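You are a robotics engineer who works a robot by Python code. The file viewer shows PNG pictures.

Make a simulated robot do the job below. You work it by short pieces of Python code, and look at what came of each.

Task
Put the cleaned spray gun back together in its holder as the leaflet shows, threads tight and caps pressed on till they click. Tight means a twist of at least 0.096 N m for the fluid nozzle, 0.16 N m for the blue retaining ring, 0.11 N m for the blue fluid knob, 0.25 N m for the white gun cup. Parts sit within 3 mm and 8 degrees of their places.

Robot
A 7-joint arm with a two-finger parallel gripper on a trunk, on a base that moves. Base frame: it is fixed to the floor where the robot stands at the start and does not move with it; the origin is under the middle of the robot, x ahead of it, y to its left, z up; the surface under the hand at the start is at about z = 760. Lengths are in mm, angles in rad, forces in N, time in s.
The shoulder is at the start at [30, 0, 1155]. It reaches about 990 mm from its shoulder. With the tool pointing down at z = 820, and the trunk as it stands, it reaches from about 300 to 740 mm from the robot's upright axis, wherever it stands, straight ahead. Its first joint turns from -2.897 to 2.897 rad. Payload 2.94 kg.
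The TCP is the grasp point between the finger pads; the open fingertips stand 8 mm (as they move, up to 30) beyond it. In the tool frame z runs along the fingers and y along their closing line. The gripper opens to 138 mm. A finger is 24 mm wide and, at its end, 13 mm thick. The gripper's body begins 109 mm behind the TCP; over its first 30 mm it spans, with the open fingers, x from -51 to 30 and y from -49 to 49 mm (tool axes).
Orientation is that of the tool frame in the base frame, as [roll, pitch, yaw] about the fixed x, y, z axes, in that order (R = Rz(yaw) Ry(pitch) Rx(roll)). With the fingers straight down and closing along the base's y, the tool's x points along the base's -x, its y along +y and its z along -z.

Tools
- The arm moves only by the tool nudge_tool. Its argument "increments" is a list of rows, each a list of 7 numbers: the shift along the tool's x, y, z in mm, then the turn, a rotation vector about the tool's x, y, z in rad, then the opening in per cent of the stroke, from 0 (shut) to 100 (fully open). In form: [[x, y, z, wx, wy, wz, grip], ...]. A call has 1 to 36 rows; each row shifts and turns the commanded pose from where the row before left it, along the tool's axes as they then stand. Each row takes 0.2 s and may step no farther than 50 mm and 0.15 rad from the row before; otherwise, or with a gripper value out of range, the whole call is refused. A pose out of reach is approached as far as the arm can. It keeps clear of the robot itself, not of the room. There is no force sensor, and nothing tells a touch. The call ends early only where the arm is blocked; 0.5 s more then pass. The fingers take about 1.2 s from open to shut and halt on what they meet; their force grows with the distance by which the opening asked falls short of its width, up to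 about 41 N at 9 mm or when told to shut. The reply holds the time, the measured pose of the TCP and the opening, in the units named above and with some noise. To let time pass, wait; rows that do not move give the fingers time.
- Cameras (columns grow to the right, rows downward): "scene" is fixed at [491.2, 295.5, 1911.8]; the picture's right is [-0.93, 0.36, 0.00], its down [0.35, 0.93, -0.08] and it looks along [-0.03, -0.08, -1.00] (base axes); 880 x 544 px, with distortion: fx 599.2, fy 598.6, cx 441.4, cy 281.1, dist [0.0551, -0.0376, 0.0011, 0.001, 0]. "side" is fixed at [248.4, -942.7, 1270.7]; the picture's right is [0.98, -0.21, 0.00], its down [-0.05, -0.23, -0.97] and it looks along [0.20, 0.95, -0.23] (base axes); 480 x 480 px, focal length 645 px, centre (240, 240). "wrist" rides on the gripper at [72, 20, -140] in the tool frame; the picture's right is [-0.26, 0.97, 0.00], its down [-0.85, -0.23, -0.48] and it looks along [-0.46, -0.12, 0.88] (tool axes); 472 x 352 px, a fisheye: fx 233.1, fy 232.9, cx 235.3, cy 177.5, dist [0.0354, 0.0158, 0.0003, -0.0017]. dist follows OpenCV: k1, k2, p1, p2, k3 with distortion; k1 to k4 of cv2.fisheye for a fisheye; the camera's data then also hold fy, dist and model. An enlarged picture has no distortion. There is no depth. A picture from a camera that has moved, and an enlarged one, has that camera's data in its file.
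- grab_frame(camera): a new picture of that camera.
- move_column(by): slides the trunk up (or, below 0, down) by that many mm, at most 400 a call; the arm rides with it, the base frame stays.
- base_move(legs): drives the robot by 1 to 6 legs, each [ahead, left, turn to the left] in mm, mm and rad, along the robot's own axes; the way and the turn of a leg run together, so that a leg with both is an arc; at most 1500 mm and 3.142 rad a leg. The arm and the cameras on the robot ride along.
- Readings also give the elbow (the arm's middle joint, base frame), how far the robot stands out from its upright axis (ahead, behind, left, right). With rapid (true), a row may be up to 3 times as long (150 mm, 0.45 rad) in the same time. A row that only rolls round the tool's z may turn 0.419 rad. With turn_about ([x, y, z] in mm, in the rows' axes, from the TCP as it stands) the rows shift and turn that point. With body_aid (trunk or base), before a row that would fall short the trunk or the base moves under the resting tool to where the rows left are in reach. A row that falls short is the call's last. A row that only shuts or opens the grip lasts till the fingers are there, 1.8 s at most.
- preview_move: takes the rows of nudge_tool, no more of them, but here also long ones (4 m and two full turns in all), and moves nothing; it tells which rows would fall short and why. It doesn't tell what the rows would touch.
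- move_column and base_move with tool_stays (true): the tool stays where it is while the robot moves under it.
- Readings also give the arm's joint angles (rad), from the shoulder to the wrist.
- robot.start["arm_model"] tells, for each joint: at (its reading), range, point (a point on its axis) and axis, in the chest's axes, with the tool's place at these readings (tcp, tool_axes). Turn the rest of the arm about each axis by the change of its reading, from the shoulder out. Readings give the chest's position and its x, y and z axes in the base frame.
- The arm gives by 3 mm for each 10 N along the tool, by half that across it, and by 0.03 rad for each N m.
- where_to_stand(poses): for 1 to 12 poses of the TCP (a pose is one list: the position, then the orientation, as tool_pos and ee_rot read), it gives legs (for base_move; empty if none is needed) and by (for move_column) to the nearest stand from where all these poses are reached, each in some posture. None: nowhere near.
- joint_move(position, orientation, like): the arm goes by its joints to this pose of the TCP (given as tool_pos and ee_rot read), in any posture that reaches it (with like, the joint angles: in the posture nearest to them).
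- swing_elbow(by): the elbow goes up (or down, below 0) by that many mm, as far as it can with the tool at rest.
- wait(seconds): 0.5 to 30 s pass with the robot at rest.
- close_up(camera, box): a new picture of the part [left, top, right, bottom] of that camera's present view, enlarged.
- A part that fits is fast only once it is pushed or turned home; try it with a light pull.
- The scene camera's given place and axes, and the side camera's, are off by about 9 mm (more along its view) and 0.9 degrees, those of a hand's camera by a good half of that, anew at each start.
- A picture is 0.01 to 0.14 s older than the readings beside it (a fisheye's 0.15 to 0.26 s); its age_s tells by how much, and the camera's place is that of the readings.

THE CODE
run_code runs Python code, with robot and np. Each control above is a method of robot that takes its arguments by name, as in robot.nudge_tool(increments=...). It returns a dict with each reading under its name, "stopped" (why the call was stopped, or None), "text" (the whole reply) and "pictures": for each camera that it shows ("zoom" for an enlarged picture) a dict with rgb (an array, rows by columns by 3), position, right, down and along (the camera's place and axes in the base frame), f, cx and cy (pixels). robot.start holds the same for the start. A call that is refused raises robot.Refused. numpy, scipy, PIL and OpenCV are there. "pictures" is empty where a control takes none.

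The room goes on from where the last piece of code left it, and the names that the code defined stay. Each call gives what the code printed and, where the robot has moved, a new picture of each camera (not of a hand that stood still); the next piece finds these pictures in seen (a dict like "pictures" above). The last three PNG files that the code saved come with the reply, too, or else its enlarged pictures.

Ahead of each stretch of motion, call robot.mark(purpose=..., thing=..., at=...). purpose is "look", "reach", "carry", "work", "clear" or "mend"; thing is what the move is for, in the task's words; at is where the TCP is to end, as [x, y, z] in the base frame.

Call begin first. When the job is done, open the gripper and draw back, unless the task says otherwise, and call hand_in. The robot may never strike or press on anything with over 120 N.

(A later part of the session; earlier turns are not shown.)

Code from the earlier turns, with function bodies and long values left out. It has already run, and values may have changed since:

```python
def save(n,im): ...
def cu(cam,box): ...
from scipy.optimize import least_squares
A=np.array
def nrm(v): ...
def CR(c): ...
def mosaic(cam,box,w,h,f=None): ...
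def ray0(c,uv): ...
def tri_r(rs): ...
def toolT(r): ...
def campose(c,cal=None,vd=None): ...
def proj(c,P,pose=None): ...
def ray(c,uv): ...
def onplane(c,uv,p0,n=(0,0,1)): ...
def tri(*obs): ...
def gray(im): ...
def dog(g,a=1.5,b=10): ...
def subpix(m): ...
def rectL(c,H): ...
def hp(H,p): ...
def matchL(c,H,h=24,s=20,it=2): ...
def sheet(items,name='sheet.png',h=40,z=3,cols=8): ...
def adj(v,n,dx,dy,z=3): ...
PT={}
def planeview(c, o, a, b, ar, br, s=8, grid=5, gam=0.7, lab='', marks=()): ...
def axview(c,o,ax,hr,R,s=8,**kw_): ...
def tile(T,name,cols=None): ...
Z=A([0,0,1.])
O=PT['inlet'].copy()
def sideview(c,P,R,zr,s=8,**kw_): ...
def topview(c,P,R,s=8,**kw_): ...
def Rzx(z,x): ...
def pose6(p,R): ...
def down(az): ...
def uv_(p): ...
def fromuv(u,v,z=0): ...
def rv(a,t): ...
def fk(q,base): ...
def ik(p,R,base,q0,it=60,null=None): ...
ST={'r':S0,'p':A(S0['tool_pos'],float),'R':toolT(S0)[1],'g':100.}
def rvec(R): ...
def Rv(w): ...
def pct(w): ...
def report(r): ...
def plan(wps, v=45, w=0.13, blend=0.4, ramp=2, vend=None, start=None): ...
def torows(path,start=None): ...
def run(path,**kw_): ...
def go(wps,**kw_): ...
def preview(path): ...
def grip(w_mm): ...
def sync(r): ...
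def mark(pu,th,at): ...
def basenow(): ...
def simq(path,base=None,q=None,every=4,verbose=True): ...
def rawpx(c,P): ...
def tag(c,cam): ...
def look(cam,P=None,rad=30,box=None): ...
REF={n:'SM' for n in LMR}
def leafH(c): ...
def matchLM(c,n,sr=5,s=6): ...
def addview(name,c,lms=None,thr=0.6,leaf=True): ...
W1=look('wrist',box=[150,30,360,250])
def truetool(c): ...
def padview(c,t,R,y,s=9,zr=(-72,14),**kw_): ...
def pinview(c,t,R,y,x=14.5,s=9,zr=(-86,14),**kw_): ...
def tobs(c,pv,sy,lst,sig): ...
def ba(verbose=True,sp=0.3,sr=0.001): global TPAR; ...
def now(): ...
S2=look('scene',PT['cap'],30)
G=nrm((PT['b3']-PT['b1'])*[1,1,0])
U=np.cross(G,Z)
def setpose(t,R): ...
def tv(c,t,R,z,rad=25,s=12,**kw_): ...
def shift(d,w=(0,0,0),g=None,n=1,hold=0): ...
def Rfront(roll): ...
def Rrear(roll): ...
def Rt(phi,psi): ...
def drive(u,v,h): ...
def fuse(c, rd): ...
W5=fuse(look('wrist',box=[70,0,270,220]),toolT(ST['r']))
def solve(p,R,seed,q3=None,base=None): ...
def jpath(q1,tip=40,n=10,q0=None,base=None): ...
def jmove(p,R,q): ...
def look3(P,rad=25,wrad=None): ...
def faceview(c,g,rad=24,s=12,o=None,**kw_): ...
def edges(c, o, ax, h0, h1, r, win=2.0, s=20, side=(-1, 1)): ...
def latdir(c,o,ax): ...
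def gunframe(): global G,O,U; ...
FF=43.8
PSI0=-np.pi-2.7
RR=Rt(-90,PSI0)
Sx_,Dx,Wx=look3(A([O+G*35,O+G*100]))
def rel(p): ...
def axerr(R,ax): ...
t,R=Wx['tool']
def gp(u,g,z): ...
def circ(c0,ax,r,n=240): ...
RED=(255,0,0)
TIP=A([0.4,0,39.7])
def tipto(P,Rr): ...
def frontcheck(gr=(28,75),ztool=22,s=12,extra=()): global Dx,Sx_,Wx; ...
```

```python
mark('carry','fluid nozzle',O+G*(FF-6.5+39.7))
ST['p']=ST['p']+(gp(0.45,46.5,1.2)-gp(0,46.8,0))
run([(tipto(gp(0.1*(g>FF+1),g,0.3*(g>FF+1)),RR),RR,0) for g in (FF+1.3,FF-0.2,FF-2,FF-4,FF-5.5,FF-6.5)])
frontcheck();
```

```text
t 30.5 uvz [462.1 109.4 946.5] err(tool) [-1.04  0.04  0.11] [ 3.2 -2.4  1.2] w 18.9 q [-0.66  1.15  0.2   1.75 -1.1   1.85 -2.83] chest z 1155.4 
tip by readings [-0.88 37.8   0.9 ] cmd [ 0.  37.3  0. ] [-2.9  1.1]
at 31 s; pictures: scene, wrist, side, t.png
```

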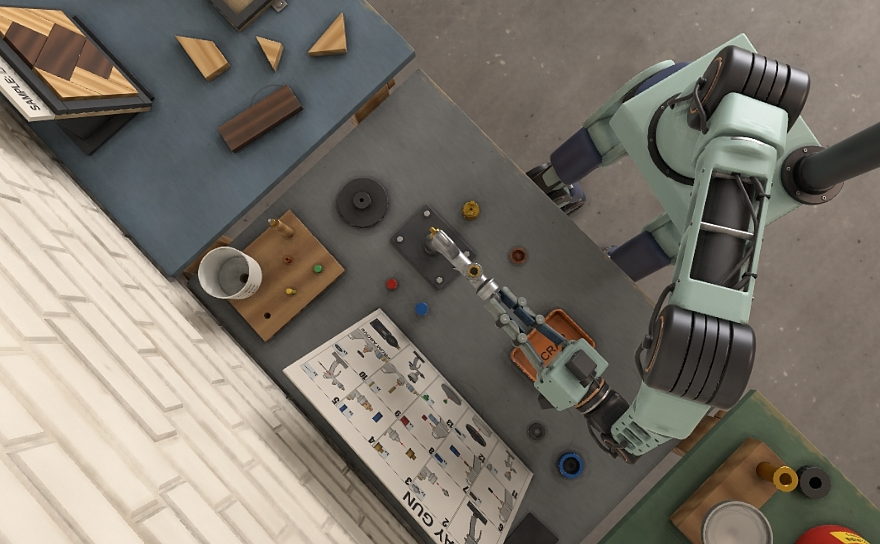

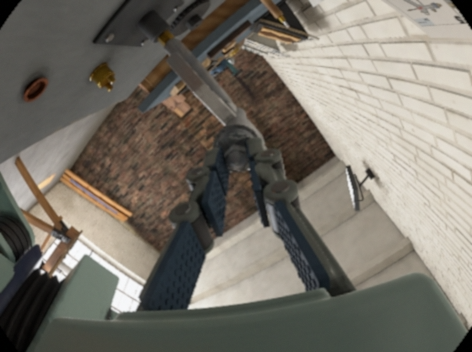

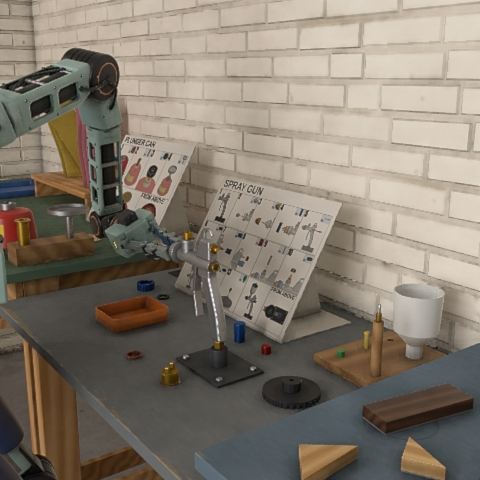

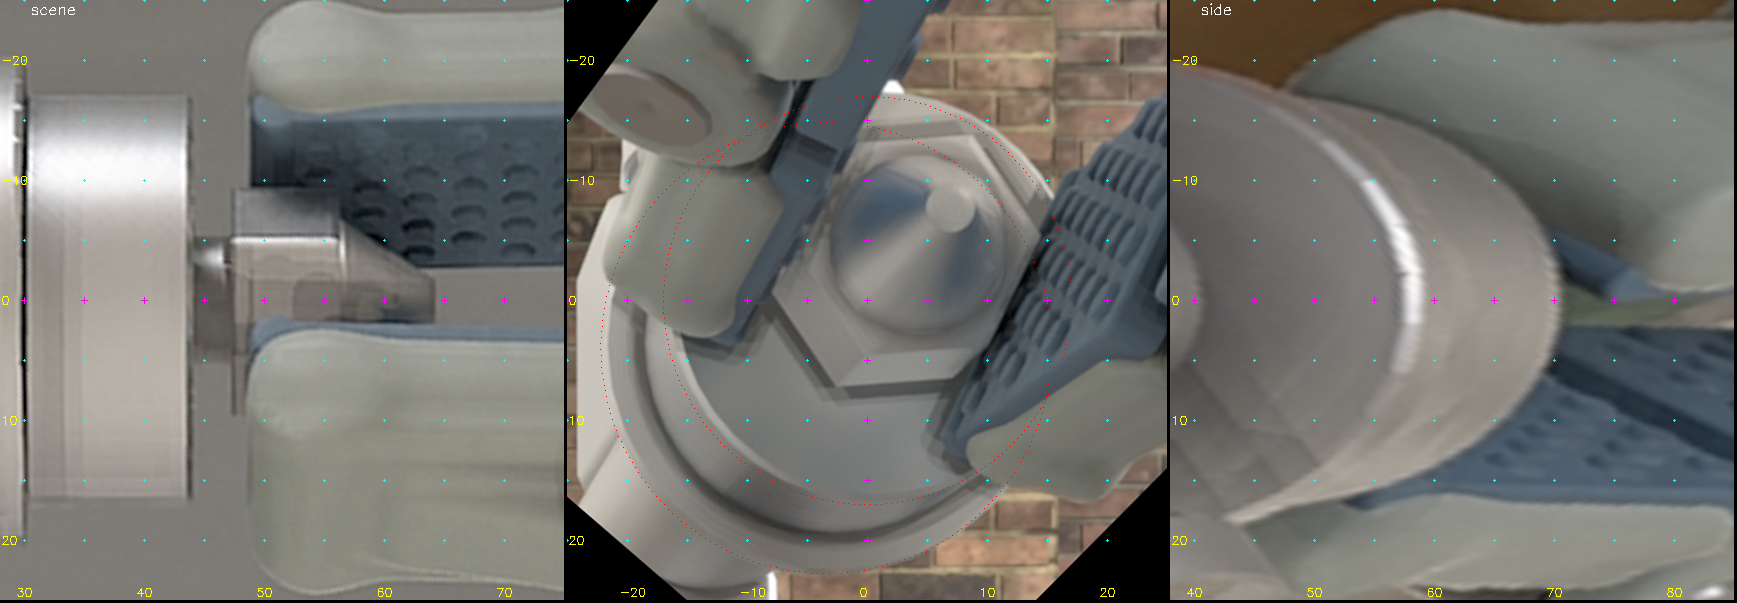

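```python
def screw(ang,adv,step=0.3,ecc=(0,0),g=None):
    n=int(np.ceil(abs(ang)/step))+1;wt=np.minimum(1,np.minimum(np.arange(1,n+1),np.arange(n,0,-1))/2.);s=np.cumsum(wt)/wt.sum()
    p,R=ST['p'],ST['R'];e=A([ecc[0],ecc[1],0.]);g=ST['g'] if g is None else g
    return run([(p+R@e+R[:,2]*adv*a-R@Rv([0,0,ang*a])@e,R@Rv([0,0,ang*a]),g) for a in s])
mark('work','fluid nozzle',O+G*(FF+30.5))
try: screw(2.9,1.2,ecc=(0.4,0))
except robot.Refused as e: print(e)
frontcheck();
```

```text
t 33.1 uvz [463.2 109.1 944.6] err(tool) [-0.27 -0.39 -0.84] [-0.5 -4.2  2.8] w 18.9 q [-1.12  1.19 -0.36  1.75 -0.76  1.49 -0.19] chest z 1155.3 
tip by readings [ 0.31 37.58 -0.25] cmd [ 0.  36.1  0. ] [-0.3 -3.7]
at 33 s; pictures: scene, wrist, side, t.png
```

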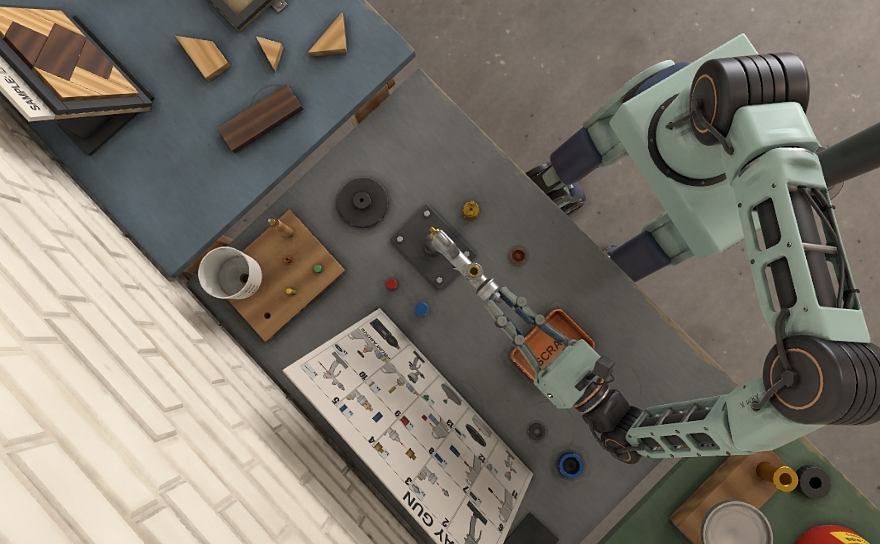

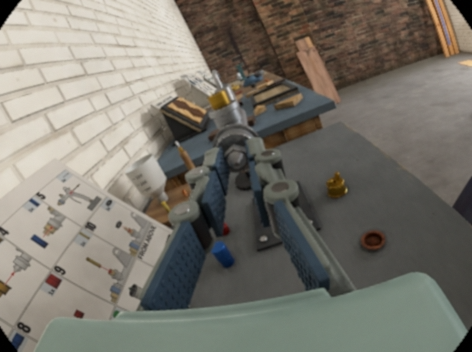

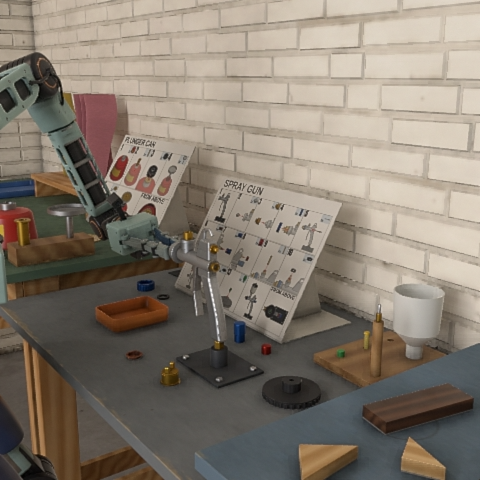

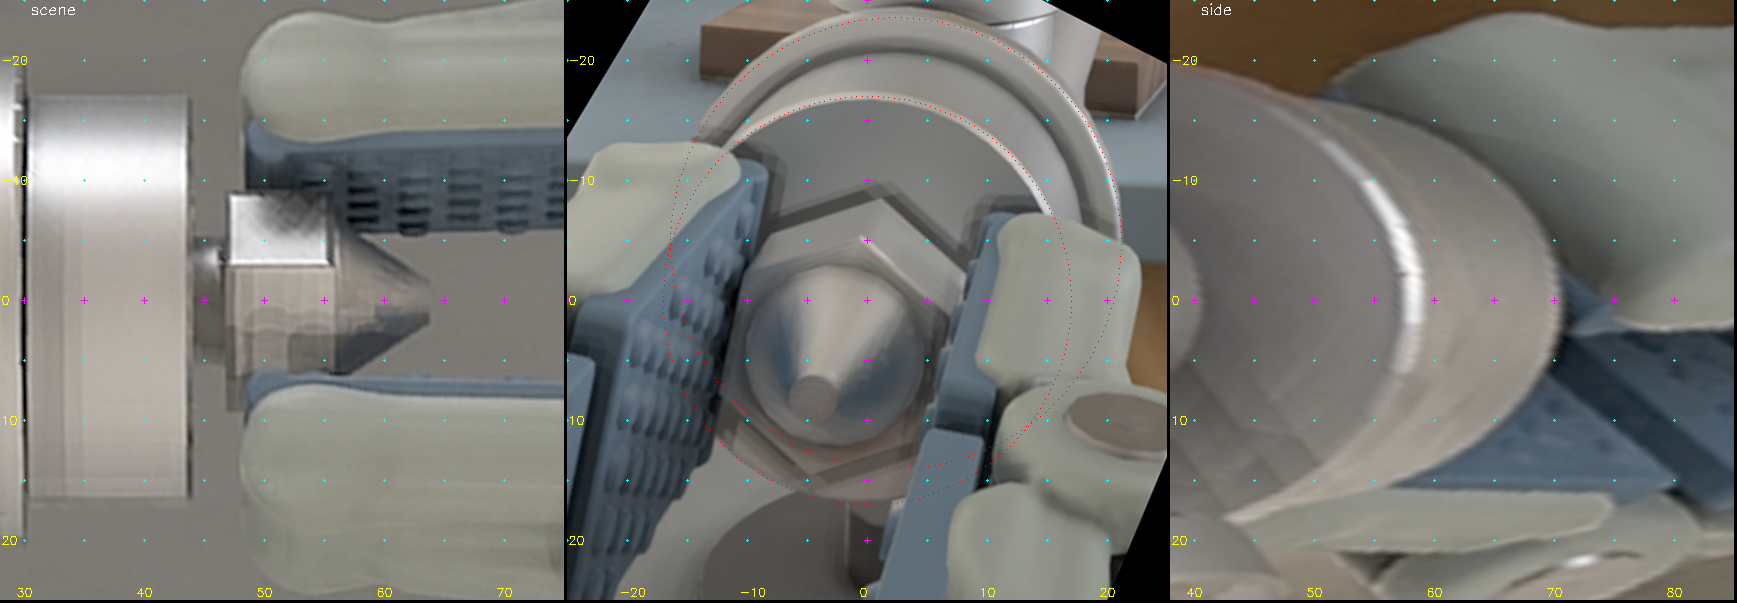

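```python
screw(3.1,0.3,ecc=(0.4,0));print(uv_(ST['r']['elbow']))
frontcheck();
```

```text
t 35.8 uvz [462.8 108.6 945.7] err(tool) [-0.1   0.18 -0.66] [-1.1  2.3  3.4] w 18.9 q [-1.63  1.62 -1.05  1.75 -0.04  1.21  2.27] chest z 1154.2 
[ 169.5  467.4 1119.4]
tip by readings [-0.87 36.77  0.31] cmd [ 0.  35.8  0. ] [ 1.1 -2. ]
at 36 s; pictures: scene, wrist, side, t.png
```

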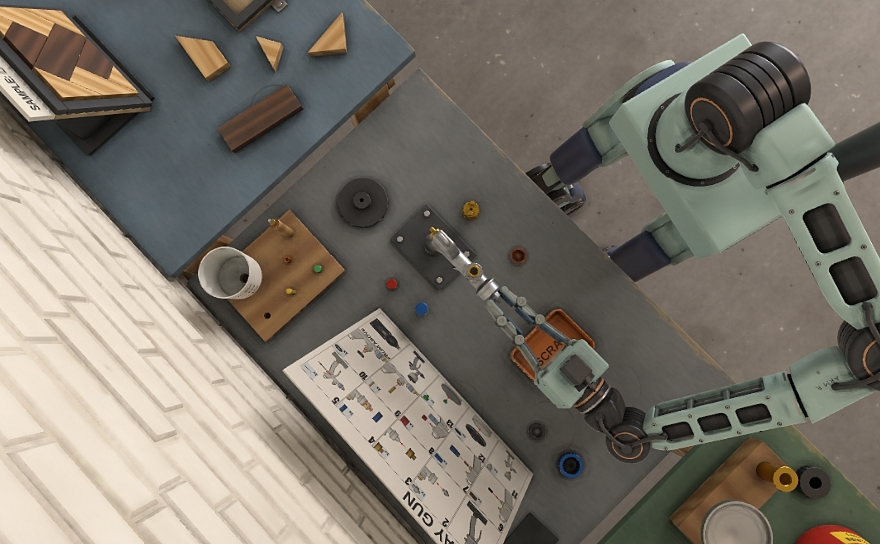

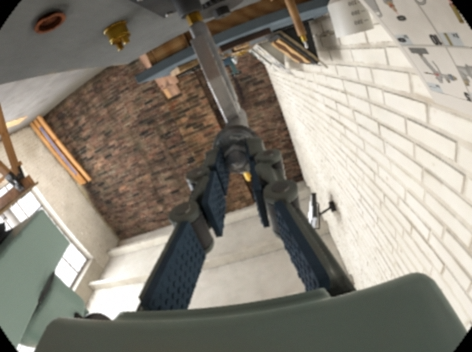

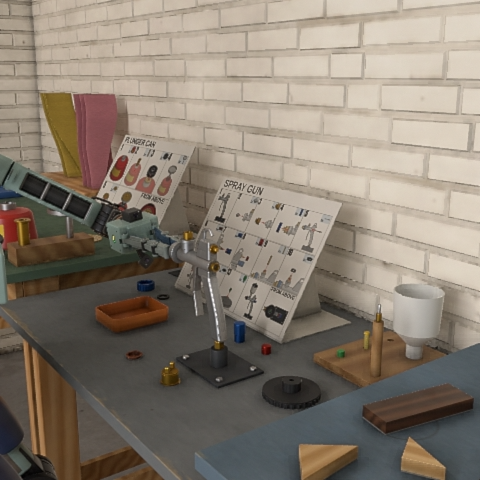

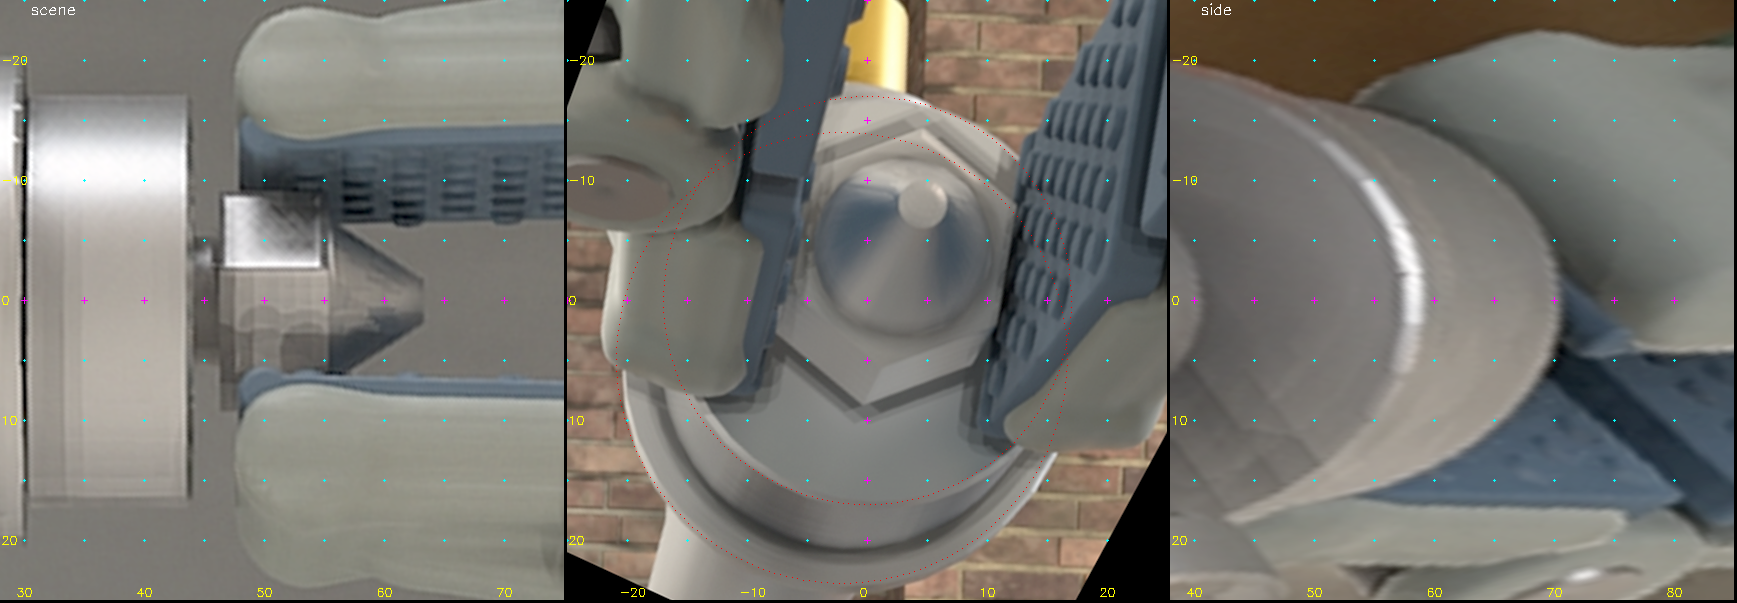

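```python
screw(0.4,0.0,ecc=(0.4,0))
def regrip(back,wopen,wclose,dz=0,ecc=(0,0)):
    grip(wopen);screw(-back,dz,step=0.41,ecc=ecc);grip(wclose)
regrip(2*np.pi,30,0,dz=-1.2,ecc=(0.4,0))
screw(2*np.pi,1.1,step=0.36,ecc=(0.4,0));print(uv_(ST['r']['elbow']))
frontcheck();
```

```text
t 36.7 uvz [462.5 108.7 945.5] err(tool) [ 0.02 -0.02 -0.69] [-2.1  0.8  3.4] w 18.9 q [-1.68  1.71 -1.13  1.75  0.08  1.22  2.56] chest z 1154.3 
t 37.2 uvz [460.2 108.  944.9] err(tool) [-0.67 -2.24 -0.02] [-0.1  0.8  5.4] w 29.3 q [-1.68  1.71 -1.13  1.76  0.08  1.21  2.57] chest z 1154.1 
t 41.2 uvz [462.5 110.5 945.6] err(tool) [-0.06  0.06 -1.33] [ 2.5 -0.8 -0.6] w 29.3 q [-0.71  1.14  0.14  1.75 -1.06  1.81 -2.74] chest z 1153.9 
t 41.9 uvz [462.8 110.4 945.7] err(tool) [ 0.01  0.35 -1.21] [ 2.3 -1.3 -1.6] w 18.7 q [-0.71  1.14  0.14  1.75 -1.06  1.81 -2.74] chest z 1153.9 
t 46.1 uvz [463.1 109.5 946. ] err(tool) [-0.1   0.74 -1.43] [1.2 1.9 5.4] w 18.7 q [-1.67  1.7  -1.12  1.75  0.06  1.22  2.58] chest z 1155.9 
[ 157.3  470.5 1093.5]
tip by readings [-0.17 37.37  0.26] cmd [ 0.  35.9  0. ] [ 0.3 -2.1]
at 46 s; pictures: scene, wrist, side, t.png
```

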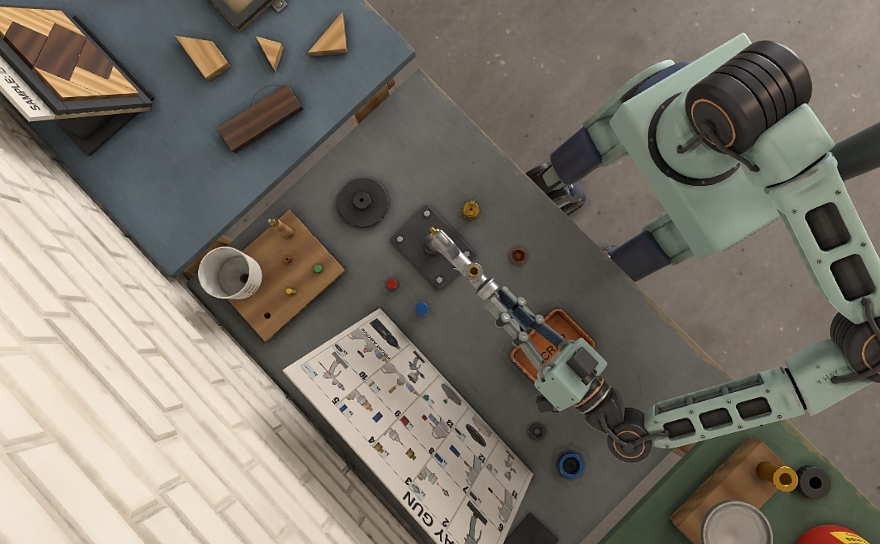

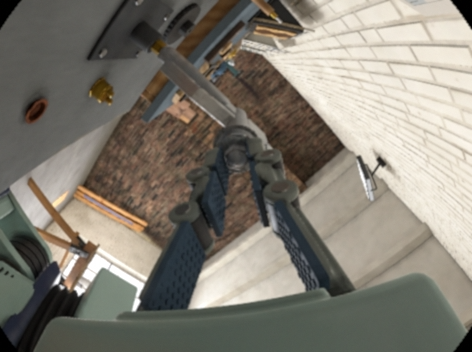

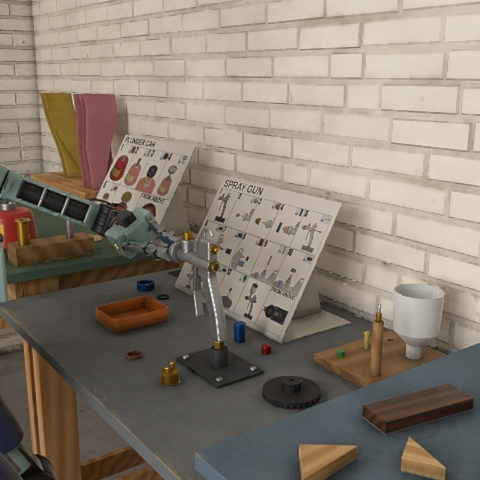

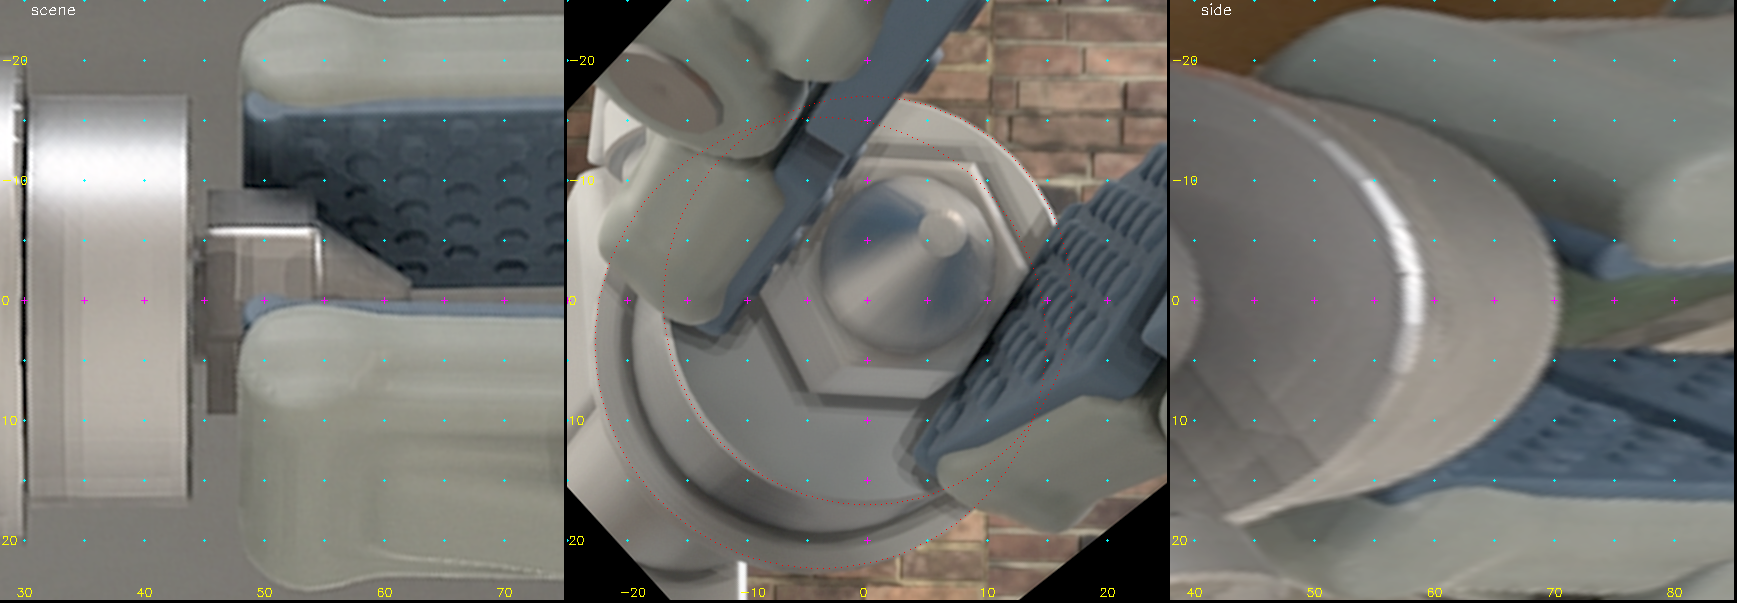

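```python
def rollerr():
    p,R=toolT(ST['r']);return rvec(ST['R'].T@R)[2]*1e3
regrip(2*np.pi,30,12,dz=1.3,ecc=(0.4,0))
tot=0
for a in (4.2,2.083):
    screw(a,a*0.18,step=0.33,ecc=(0.4,0));tot+=a
    if rollerr()<-3: break
print(tot);frontcheck();
```

```text
t 47.1 uvz [460.8 107.  945.8] err(tool) [-1.14 -1.3   1.08] [-1.3 -3.5  2.4] w 29.6 q [-1.67  1.7  -1.12  1.75  0.06  1.22  2.58] chest z 1155.9 
t 51.0 uvz [461.7 107.3 945.5] err(tool) [-0.42 -0.71 -0.5 ] [ 4.7 -3.4 -4.6] w 29.6 q [-0.7   1.14  0.14  1.75 -1.07  1.8  -2.74] chest z 1155.4 
t 51.7 uvz [462.7 105.6 946.3] err(tool) [-0.55  0.59  1.14] [ 1.7 -3.4 -4.6] w 19.2 q [-0.7   1.14  0.14  1.75 -1.07  1.8  -2.74] chest z 1155.4 
t 54.9 uvz [464.3 106.3 946.5] err(tool) [-1.24 -1.24 -0.24] [-1.2  0.9  3. ] w 19.2 q [-1.35  1.3  -0.65  1.76 -0.53  1.33  1.02] chest z 1154.0 
t 56.8 uvz [462.  105.7 945.2] err(tool) [ 0.   -0.6  -0.08] [-0.4 -4.   5.6] w 18.4 q [-1.66  1.69 -1.11  1.76  0.04  1.21  2.59] chest z 1154.2 
6.283
tip by readings [-0.95 33.35  0.18] cmd [-0.   33.47  0.  ] [-1.5  3.8]
at 57 s; pictures: scene, wrist, side, t.png
```

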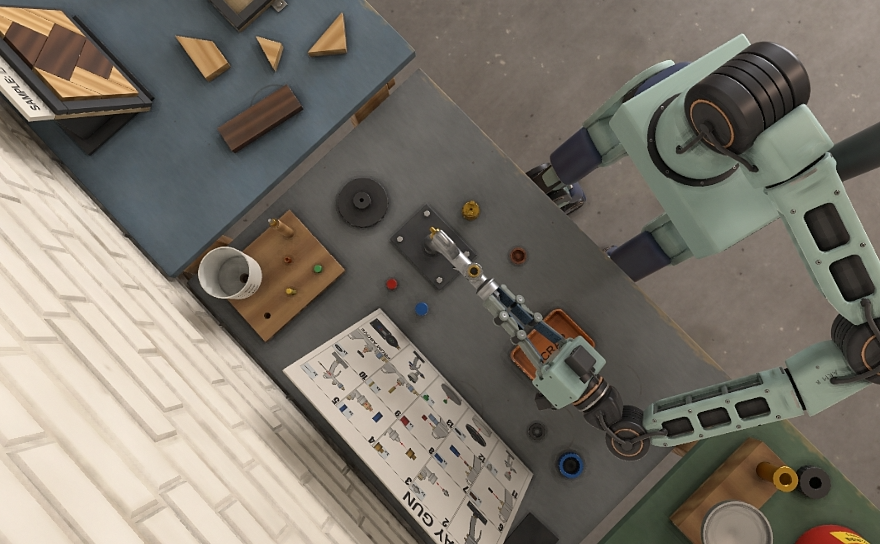

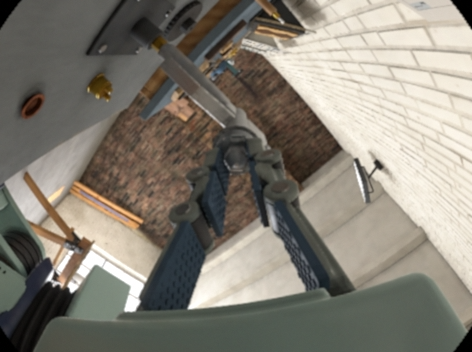

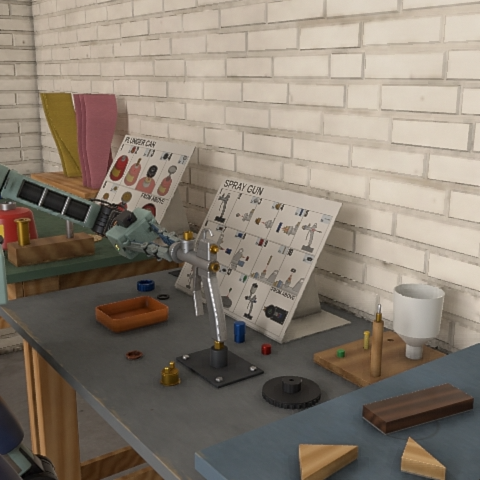

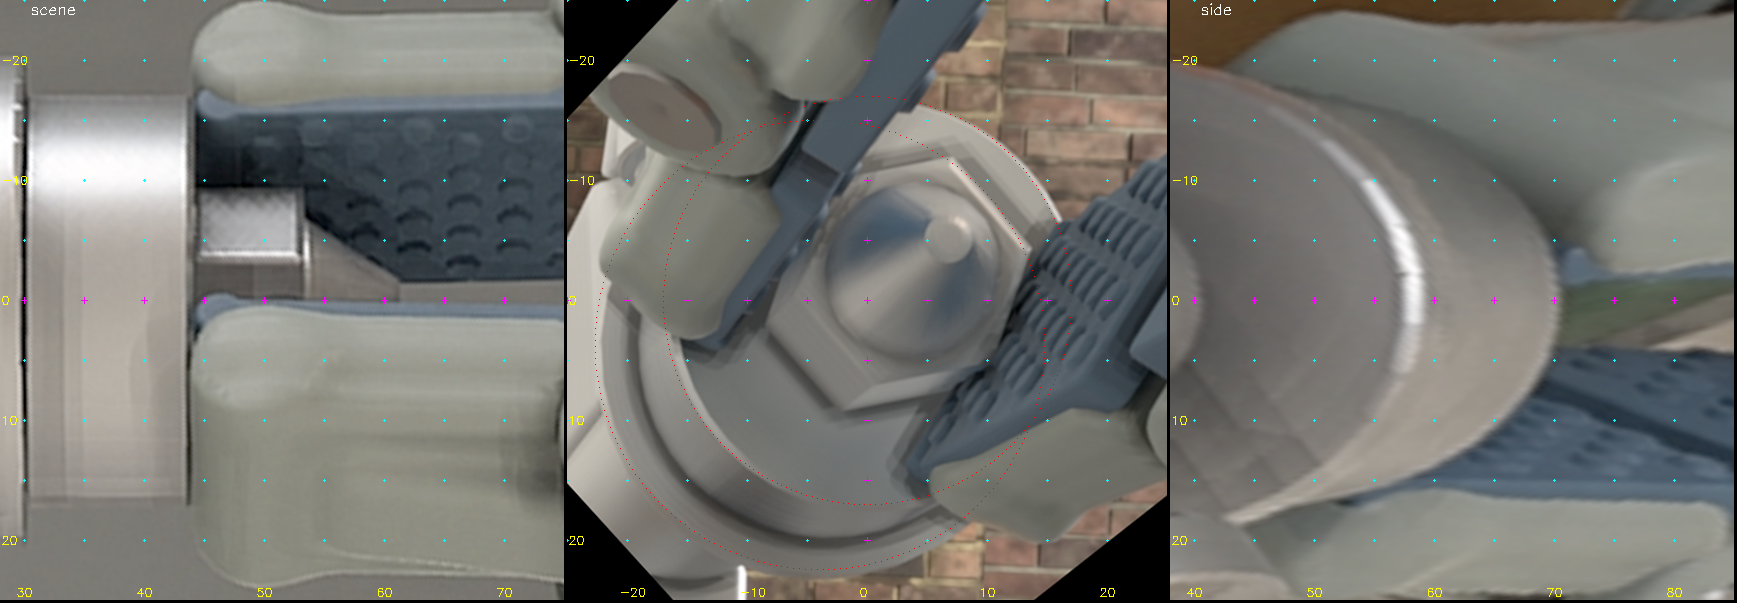

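```python
Wprev,Sprev=Wx,Sx_
grip(0);screw(0.36,-0.2,step=0.18,ecc=(0.4,0))
Sx_,Dx,Wx=look3(A([O+G*40,O+G*60]),24)
tile([faceview(c,53.2,14,s=22,grid=5) for c in(Wprev,Wx)]+[axview(Sx_,O,G,(38,66),14,s=22)],'t.png')
```

```text
t 57.1 uvz [461.9 105.6 945.3] err(tool) [-0.1  -0.58  0.01] [1.8 0.3 2.6] w 18.4 q [-1.66  1.69 -1.11  1.76  0.04  1.21  2.59] chest z 1154.2 
t 58.1 uvz [461.9 105.5 944.8] err(tool) [-0.   -0.79  0.3 ] [ 0.5 -0.4 -7.4] w 16.4 q [-1.7   1.77 -1.18  1.76  0.15  1.22  2.84] chest z 1154.2
at 58 s; pictures: scene, wrist, side, t.png
```

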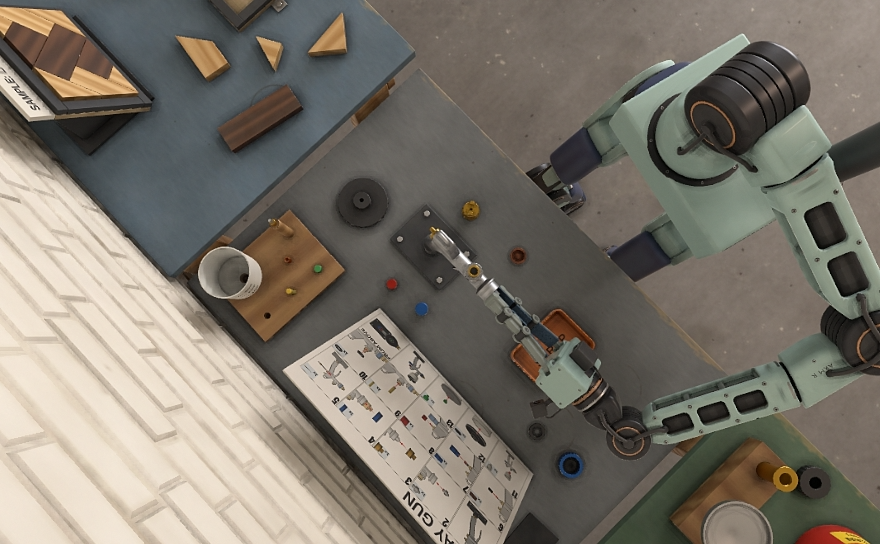

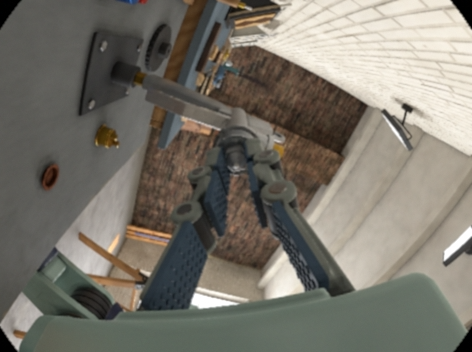

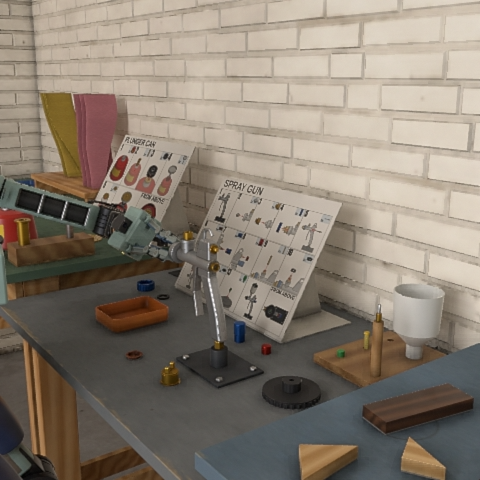

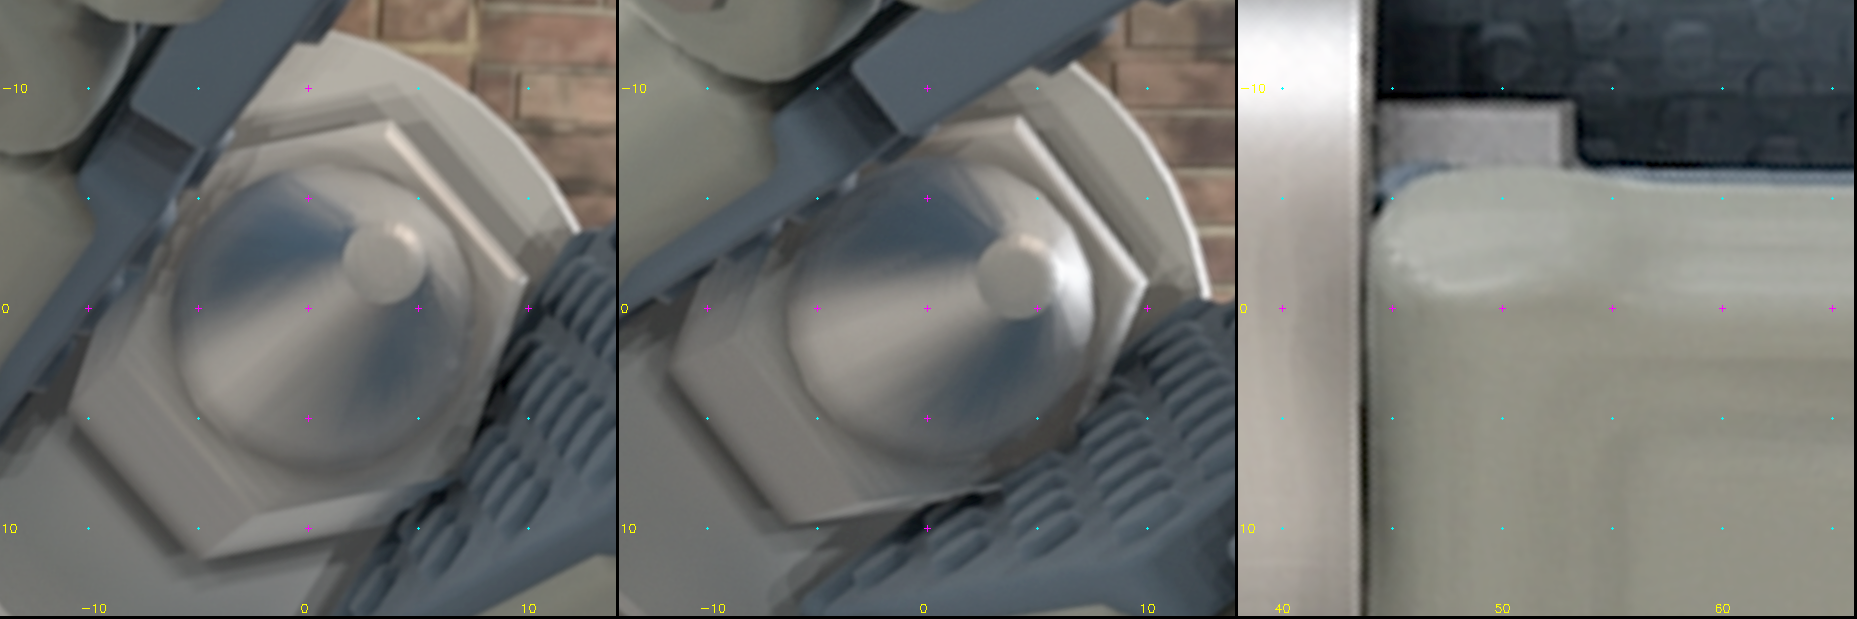

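```python
def cylsd(P,a,b,r):
    a=A(a,float);b=A(b,float);L=np.linalg.norm(b-a);ax=(b-a)/L;h=(P-a)@ax;d=np.linalg.norm(P-a-h[:,None]*ax,axis=1)-r;e=np.abs(h-L/2)-L/2
    return np.hypot(np.maximum(d,0),np.maximum(e,0))+np.minimum(np.maximum(d,e),0)
def boxsd(P,lo,hi):
    Q=np.stack([P@U,P@G,P[:,2]],1);c=(A(lo)+A(hi))/2;d=np.abs(Q-c)-(A(hi)-A(lo))/2
    return np.linalg.norm(np.maximum(d,0),axis=1)+np.minimum(d.max(1),0)
TZ=761.
def leafsd(P):
    a=A([619,TZ]);b=A([770,1025.]);Q=np.stack([P@U,P[:,2]],1);s=np.clip((Q-a)@(b-a)/((b-a)@(b-a)),0,1);d=np.linalg.norm(Q-a-s[:,None]*(b-a),axis=1)-3
    v=P@G;return np.hypot(np.maximum(d,0),np.maximum(np.abs(v-158)-214,0))
def vc(n,r,z0=None,z1=None): p=PT[n];return lambda P:cylsd(P,[p[0],p[1],TZ if z0 is None else z0],[p[0],p[1],p[2] if z1 is None else z1],r)
OB={'table':lambda P:boxsd(P,[234,-342,730],[855,524,TZ]),'wall':lambda P:862-P@U,'blue':lambda P:boxsd(P,[230,-1200,780],[860,-352,837]),'green tbl':lambda P:boxsd(P,[230,540,700],[860,1200,830]),'leaflet':leafsd,
 'barrel':lambda P:cylsd(P,gp(0,-92,0),gp(0,25,0),13),'front':lambda P:cylsd(P,gp(0,24,0),gp(0,44,0),20.5),'nozzle':lambda P:cylsd(P,gp(0,44,0),gp(0,61,0),9.5),
 'head':lambda P:boxsd(P,uv_(gp(-11,-87,0)),uv_(gp(11,-38,45))),'hook':lambda P:boxsd(P,uv_(gp(-4,-88,40)),uv_(gp(4,-53,68))),'stud':lambda P:cylsd(P,gp(0,-98,33),gp(0,-85,33),4),
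 'inlet':lambda P:cylsd(P,gp(0,0,0),gp(0,0,32),14.5),'inlettop':lambda P:cylsd(P,gp(0,0,0),gp(0,0,46),9),'handle':lambda P:cylsd(P,gp(0,-68,-10),gp(0,-103,-160),17),'trigger':lambda P:cylsd(P,gp(0,-35,-10),gp(0,-35,-110),12),
 'plate':lambda P:boxsd(P,[412,-137,TZ],[514,0,771]),'tray':lambda P:boxsd(P,[350,150,TZ],[490,275,793]),'board':lambda P:boxsd(P,[615,-305,TZ],[815,-155,775]),
 'cap':vc('cap',17,z1=791),'ring':vc('ring',22.5),'knob':vc('knob',12),'red':vc('red',10),'filt':vc('filt',5),'gask':vc('gask',15),'green':vc('green',7),'spring':vc('spring',4.5),'post':vc('needle',9,z1=PT['needle'][2]-30),'needle':vc('needle',5),'cup':vc('cup',44.5,z0=815),'lid':vc('lid',48,z1=774)}
def ext(w): return 30.0-22.0*(max(w-18,0)/120.)**2.2
def handpts(w):
    e=ext(w);pts=[]
    for sy in(-1,1):
        for x in(-13,0,13):
            for z in np.linspace(e-80,e,11):
                for y in(w/2,w/2+(15 if z>e-28 else 22)): pts.append((x,sy*y,z))
            for s in np.linspace(0,1,4): pts.append((x,sy*((w/2+22)*(1-s)+35*s),(e-80)*(1-s)-115*s))
    for z in(-109,-130,-150,-175,-200):
        pts+=[(x,y,z) for x in np.linspace(-51 if z>-160 else -35,32,5) for y in np.linspace(-49,49,5)]
    pts+=[(76+a,21+b,-146+c) for a in(-20,20) for b in(-20,20) for c in(-22,20)]
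    pts+=[(45*np.cos(a),45*np.sin(a),z) for a in np.arange(8)*np.pi/4 for z in(-230,-270,-315)]
    return A(pts,float)
def clear(path,held=None,skip=(),w=None,Q=None,top=5):
    best={}
    for i,(p,R,g) in enumerate(path):
        H=handpts(g*1.38 if w is None else w)
        if held is not None: H=np.vstack([H,held])
        P=p+H@R.T
        for n,f in OB.items():
            if n in skip: continue
            d=f(P).min()
            if Q is not None:
                J=fk(Q[i],basenow())[2];d=min(d,f(A([J[3]+(J[5]-J[3])*s for s in np.linspace(0,1,8)])).min()-55)
            if d<best.get(n,(1e9,))[0]: best[n]=(round(float(d),1),i)
    print('clearance',sorted([(v,n) for n,v in best.items()])[:top],'rows',len(path))
def heldcyl(r,z0,z1): return A([(r*np.cos(a),r*np.sin(a),z) for a in np.arange(12)*np.pi/6 for z in np.linspace(z0,z1,max(2,int((z1-z0)/10)))])
tile([topview(S2,PT['cap']+Z*9,20,s=14),topview(W5,PT['cap']+Z*9,20,s=14),topview(W1,PT['cap']+Z*9,20,s=14)],'t.png')
def psi_of(R,phi): return rvec(Rt(phi,0).T@R)
print(psi_of(ST['R'],-90),PSI0+2.9+3.1+0.4+0.36)
```

```text
[-0.    -0.     0.918] 0.9184073464102067
at 58 s; pictures: t.png
```

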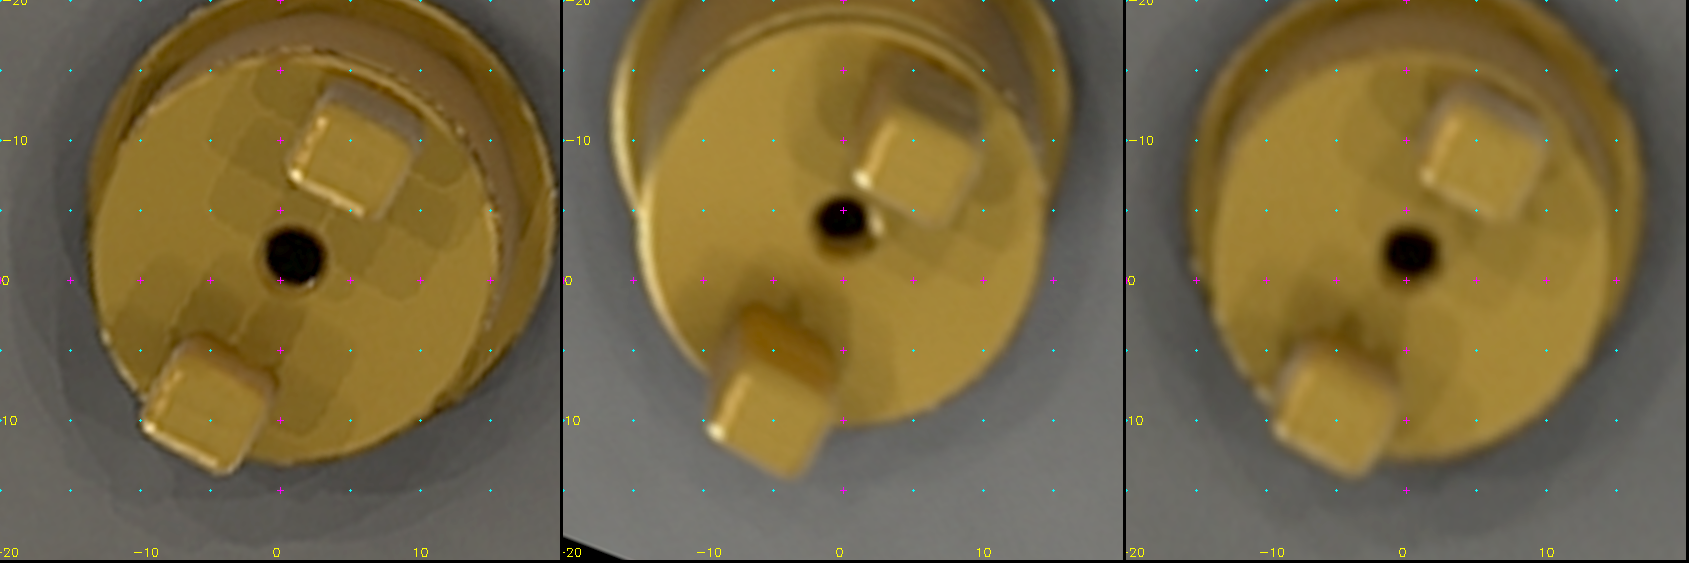

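```python
def azpsi(az): return np.radians(np.degrees(np.arctan2(G[1],G[0]))-az)
pc=PT['cap'].copy();pc[2]=TZ+7+29.6;PSC=azpsi(150.4);print(pc,PSC)
st=(ST['p'],ST['R'],pct(34))
path=plan([(gp(0,115,0),Rt(-90,0.6),pct(50),25),(fromuv(385,120,950),Rt(-55,-0.3)),(fromuv(350,0,915),Rt(-12,-0.6)),(pc+Z*60,Rt(0,PSC))],w=0.145,start=st)
Q=simq(path);clear(path[3:],Q=Q[3:]);clear(plan([(pc,Rt(0,PSC))],start=path[-1]),skip=('cap',));preview(path+[(pc,Rt(0,PSC),0)]);
```

```text
[358.862  80.773 797.6  ] -0.6486693178359694
0 [462.4 111.9 945.4] [-1.7   1.76 -1.17  1.75  0.14  1.23  2.82] elbow [ 146.5  469.4 1074. ] 
4 [445.8 141.5 946.2] [-1.74  1.54 -1.07  1.83  0.04  1.17  2.46] elbow [ 131.7  480.9 1148.7] 
8 [405.9 127.3 948.7] [-1.75  1.16 -1.01  2.12 -0.03  0.92  2.06] elbow [ 126.7  457.8 1282.7] 
12 [373.6  80.3 938.4] [-1.58  0.72 -1.02  2.42 -0.12  0.57  1.66] elbow [ 164.3  362.1 1412.3] 
16 [352.4  -4.6 909.1] [-0.53  0.32 -0.59  2.53 -0.08  0.29  0.78] elbow [ 219.6  145.3 1487.4] 
19 [361.6 -67.3 857.6] [ 0.26  0.5  -0.12  2.34  0.18  0.31  0.15] elbow [ 258.4   23.6 1453.2] 
clearance [((7.4, 5), 'nozzle'), ((17.7, 7), 'front'), ((24.4, 15), 'head'), ((29.3, 15), 'stud'), ((30.4, 15), 'hook')] rows 17
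clearance [((7.8, 2), 'table'), ((10.6, 2), 'plate'), ((26.3, 2), 'barrel'), ((30.1, 2), 'handle'), ((30.6, 0), 'stud')] rows 3
21 rows; every row is in reach
at 58 s; pictures: scene, wrist, side
```

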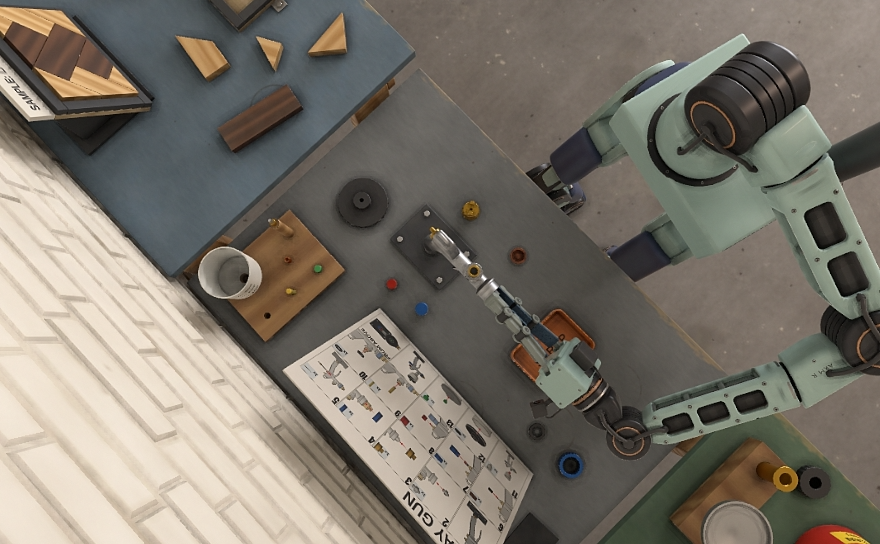

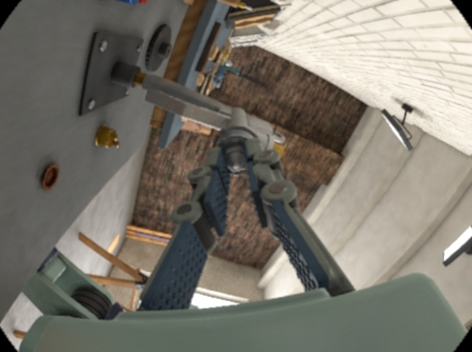

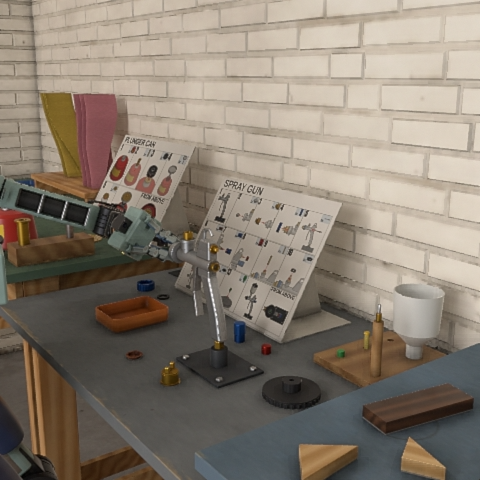

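```python
path=plan([(gp(0,132,0),Rt(-90,0.55),pct(50),25),(fromuv(385,120,935),Rt(-52,-0.3)),(fromuv(358,0,885),Rt(-13,-0.6),None,25),(pc+Z*45,Rt(0,PSC),None,22)],w=0.145,start=st)
Q=simq(path,verbose=False);print(Q.max(0));clear(path[4:],Q=Q[4:])
mark('clear','fluid nozzle',gp(0,132,0));grip(34)
mark('reach','air cap',pc);run(path)
```

```text
[0.394 1.757 0.03  2.531 0.141 1.323 2.814]
clearance [((13.6, 4), 'nozzle'), ((21.5, 14), 'head'), ((23.0, 15), 'barrel'), ((23.8, 5), 'front'), ((24.2, 16), 'cap')] rows 17
t 58.9 uvz [461.9 105.5 944.8] err(tool) [-0.03 -0.81  0.4 ] [-0.3 -2.  -5.4] w 34.0 q [-1.7   1.77 -1.18  1.76  0.15  1.22  2.84] chest z 1154.2 
t 63.6 uvz [360.1 -69.3 843.5] err(tool) [-0.6  -2.39 -0.9 ] [2.6 2.  4. ] w 49.6 q [ 0.35  0.55 -0.02  2.33  0.04  0.26  0.3 ] chest z 1154.8
at 64 s; pictures: scene, wrist, side
```

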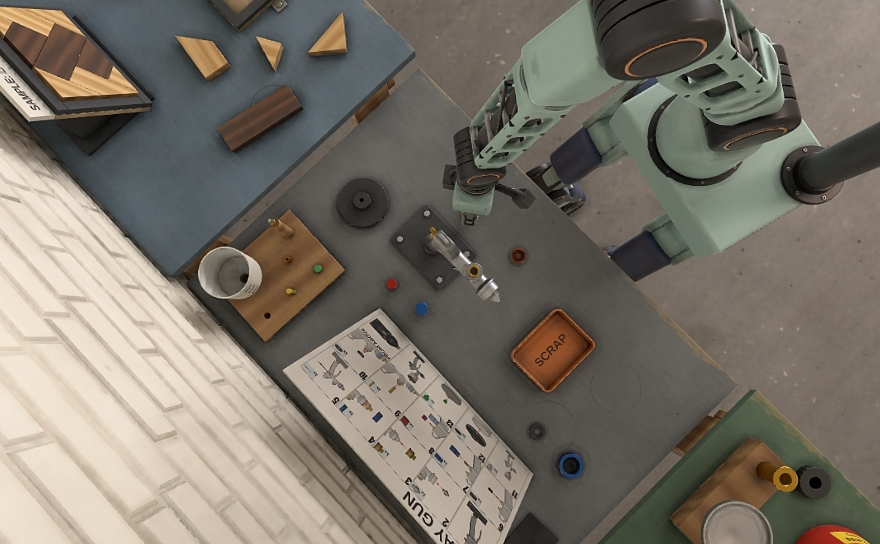

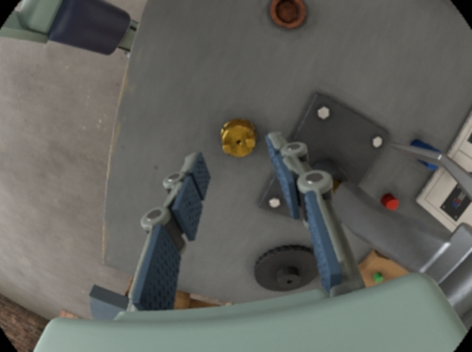

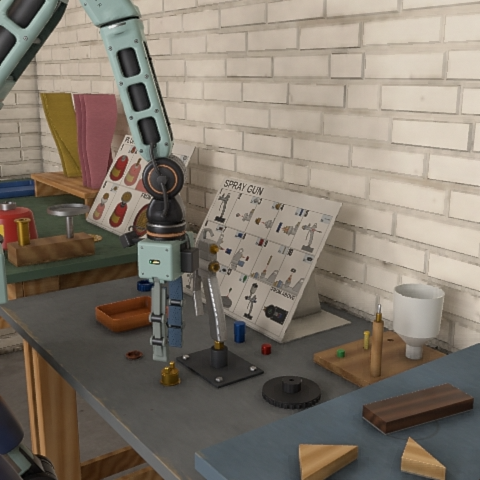

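```python
def pnp(c,obs,sp=0.6,sr=0.0008):
    P=A([o[0] for o in obs]);uv=A([o[1] for o in obs]);sg=A([o[2] if len(o)>2 else max(1,400/np.linalg.norm(o[0]-c['position'])) for o in obs])[:,None]
    s=least_squares(lambda x:np.r_[((proj(c,P,campose(c,None,x))-uv)/sg).ravel(),x/A([sp]*3+[sr]*3)],np.zeros(6),x_scale=[1,1,1,.003,.003,.003],loss='soft_l1',f_scale=2)
    c['vd']=s.x;print('vd',(s.x*[1,1,1,1e3,1e3,1e3]).round(2),'res',np.linalg.norm(proj(c,P)-uv,axis=1).round(1));return truetool(c)
def locate(lms,rad=14,thr=0.6,extra=None):
    Ps=A([PT[n] for n in lms]+([] if extra is None else list(extra)))
    c=fuse(look('wrist',Ps,rad),toolT(ST['r']));obs=[];us=[]
    for n in lms:
        uv,v=matchLM(c,n,sr=4)
        if v>thr: obs.append((PT[n],uv));us.append(n)
    print(us);t,R=pnp(c,obs) if obs else c['tool'];print('true-cmd',(ST['R'].T@(t-ST['p'])).round(2),(rvec(ST['R'].T@R)*1e3).round(1));return c,t,R
REF['cap']='S2'
Wx,t,R=locate(['cap','b1','b3','b4','lid'],22)
S6=look('scene',O+G*50,25)
tile([topview(Wx,PT['cap'],22,s=12),topview(Wx,PT['cap']+Z*9,22,s=12),axview(S6,O,G,(25,70),22,s=12)],'t.png')
```

```text
['cap', 'b1', 'b3', 'b4', 'lid']
vd [-0.08  0.36  0.25 -0.12 -0.    0.77] res [2.  0.5 1.2 1.2 0.7]
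true-cmd [ 0.05 -1.61 -1.63] [2.2 2.  3.2]
at 64 s; pictures: t.png
```

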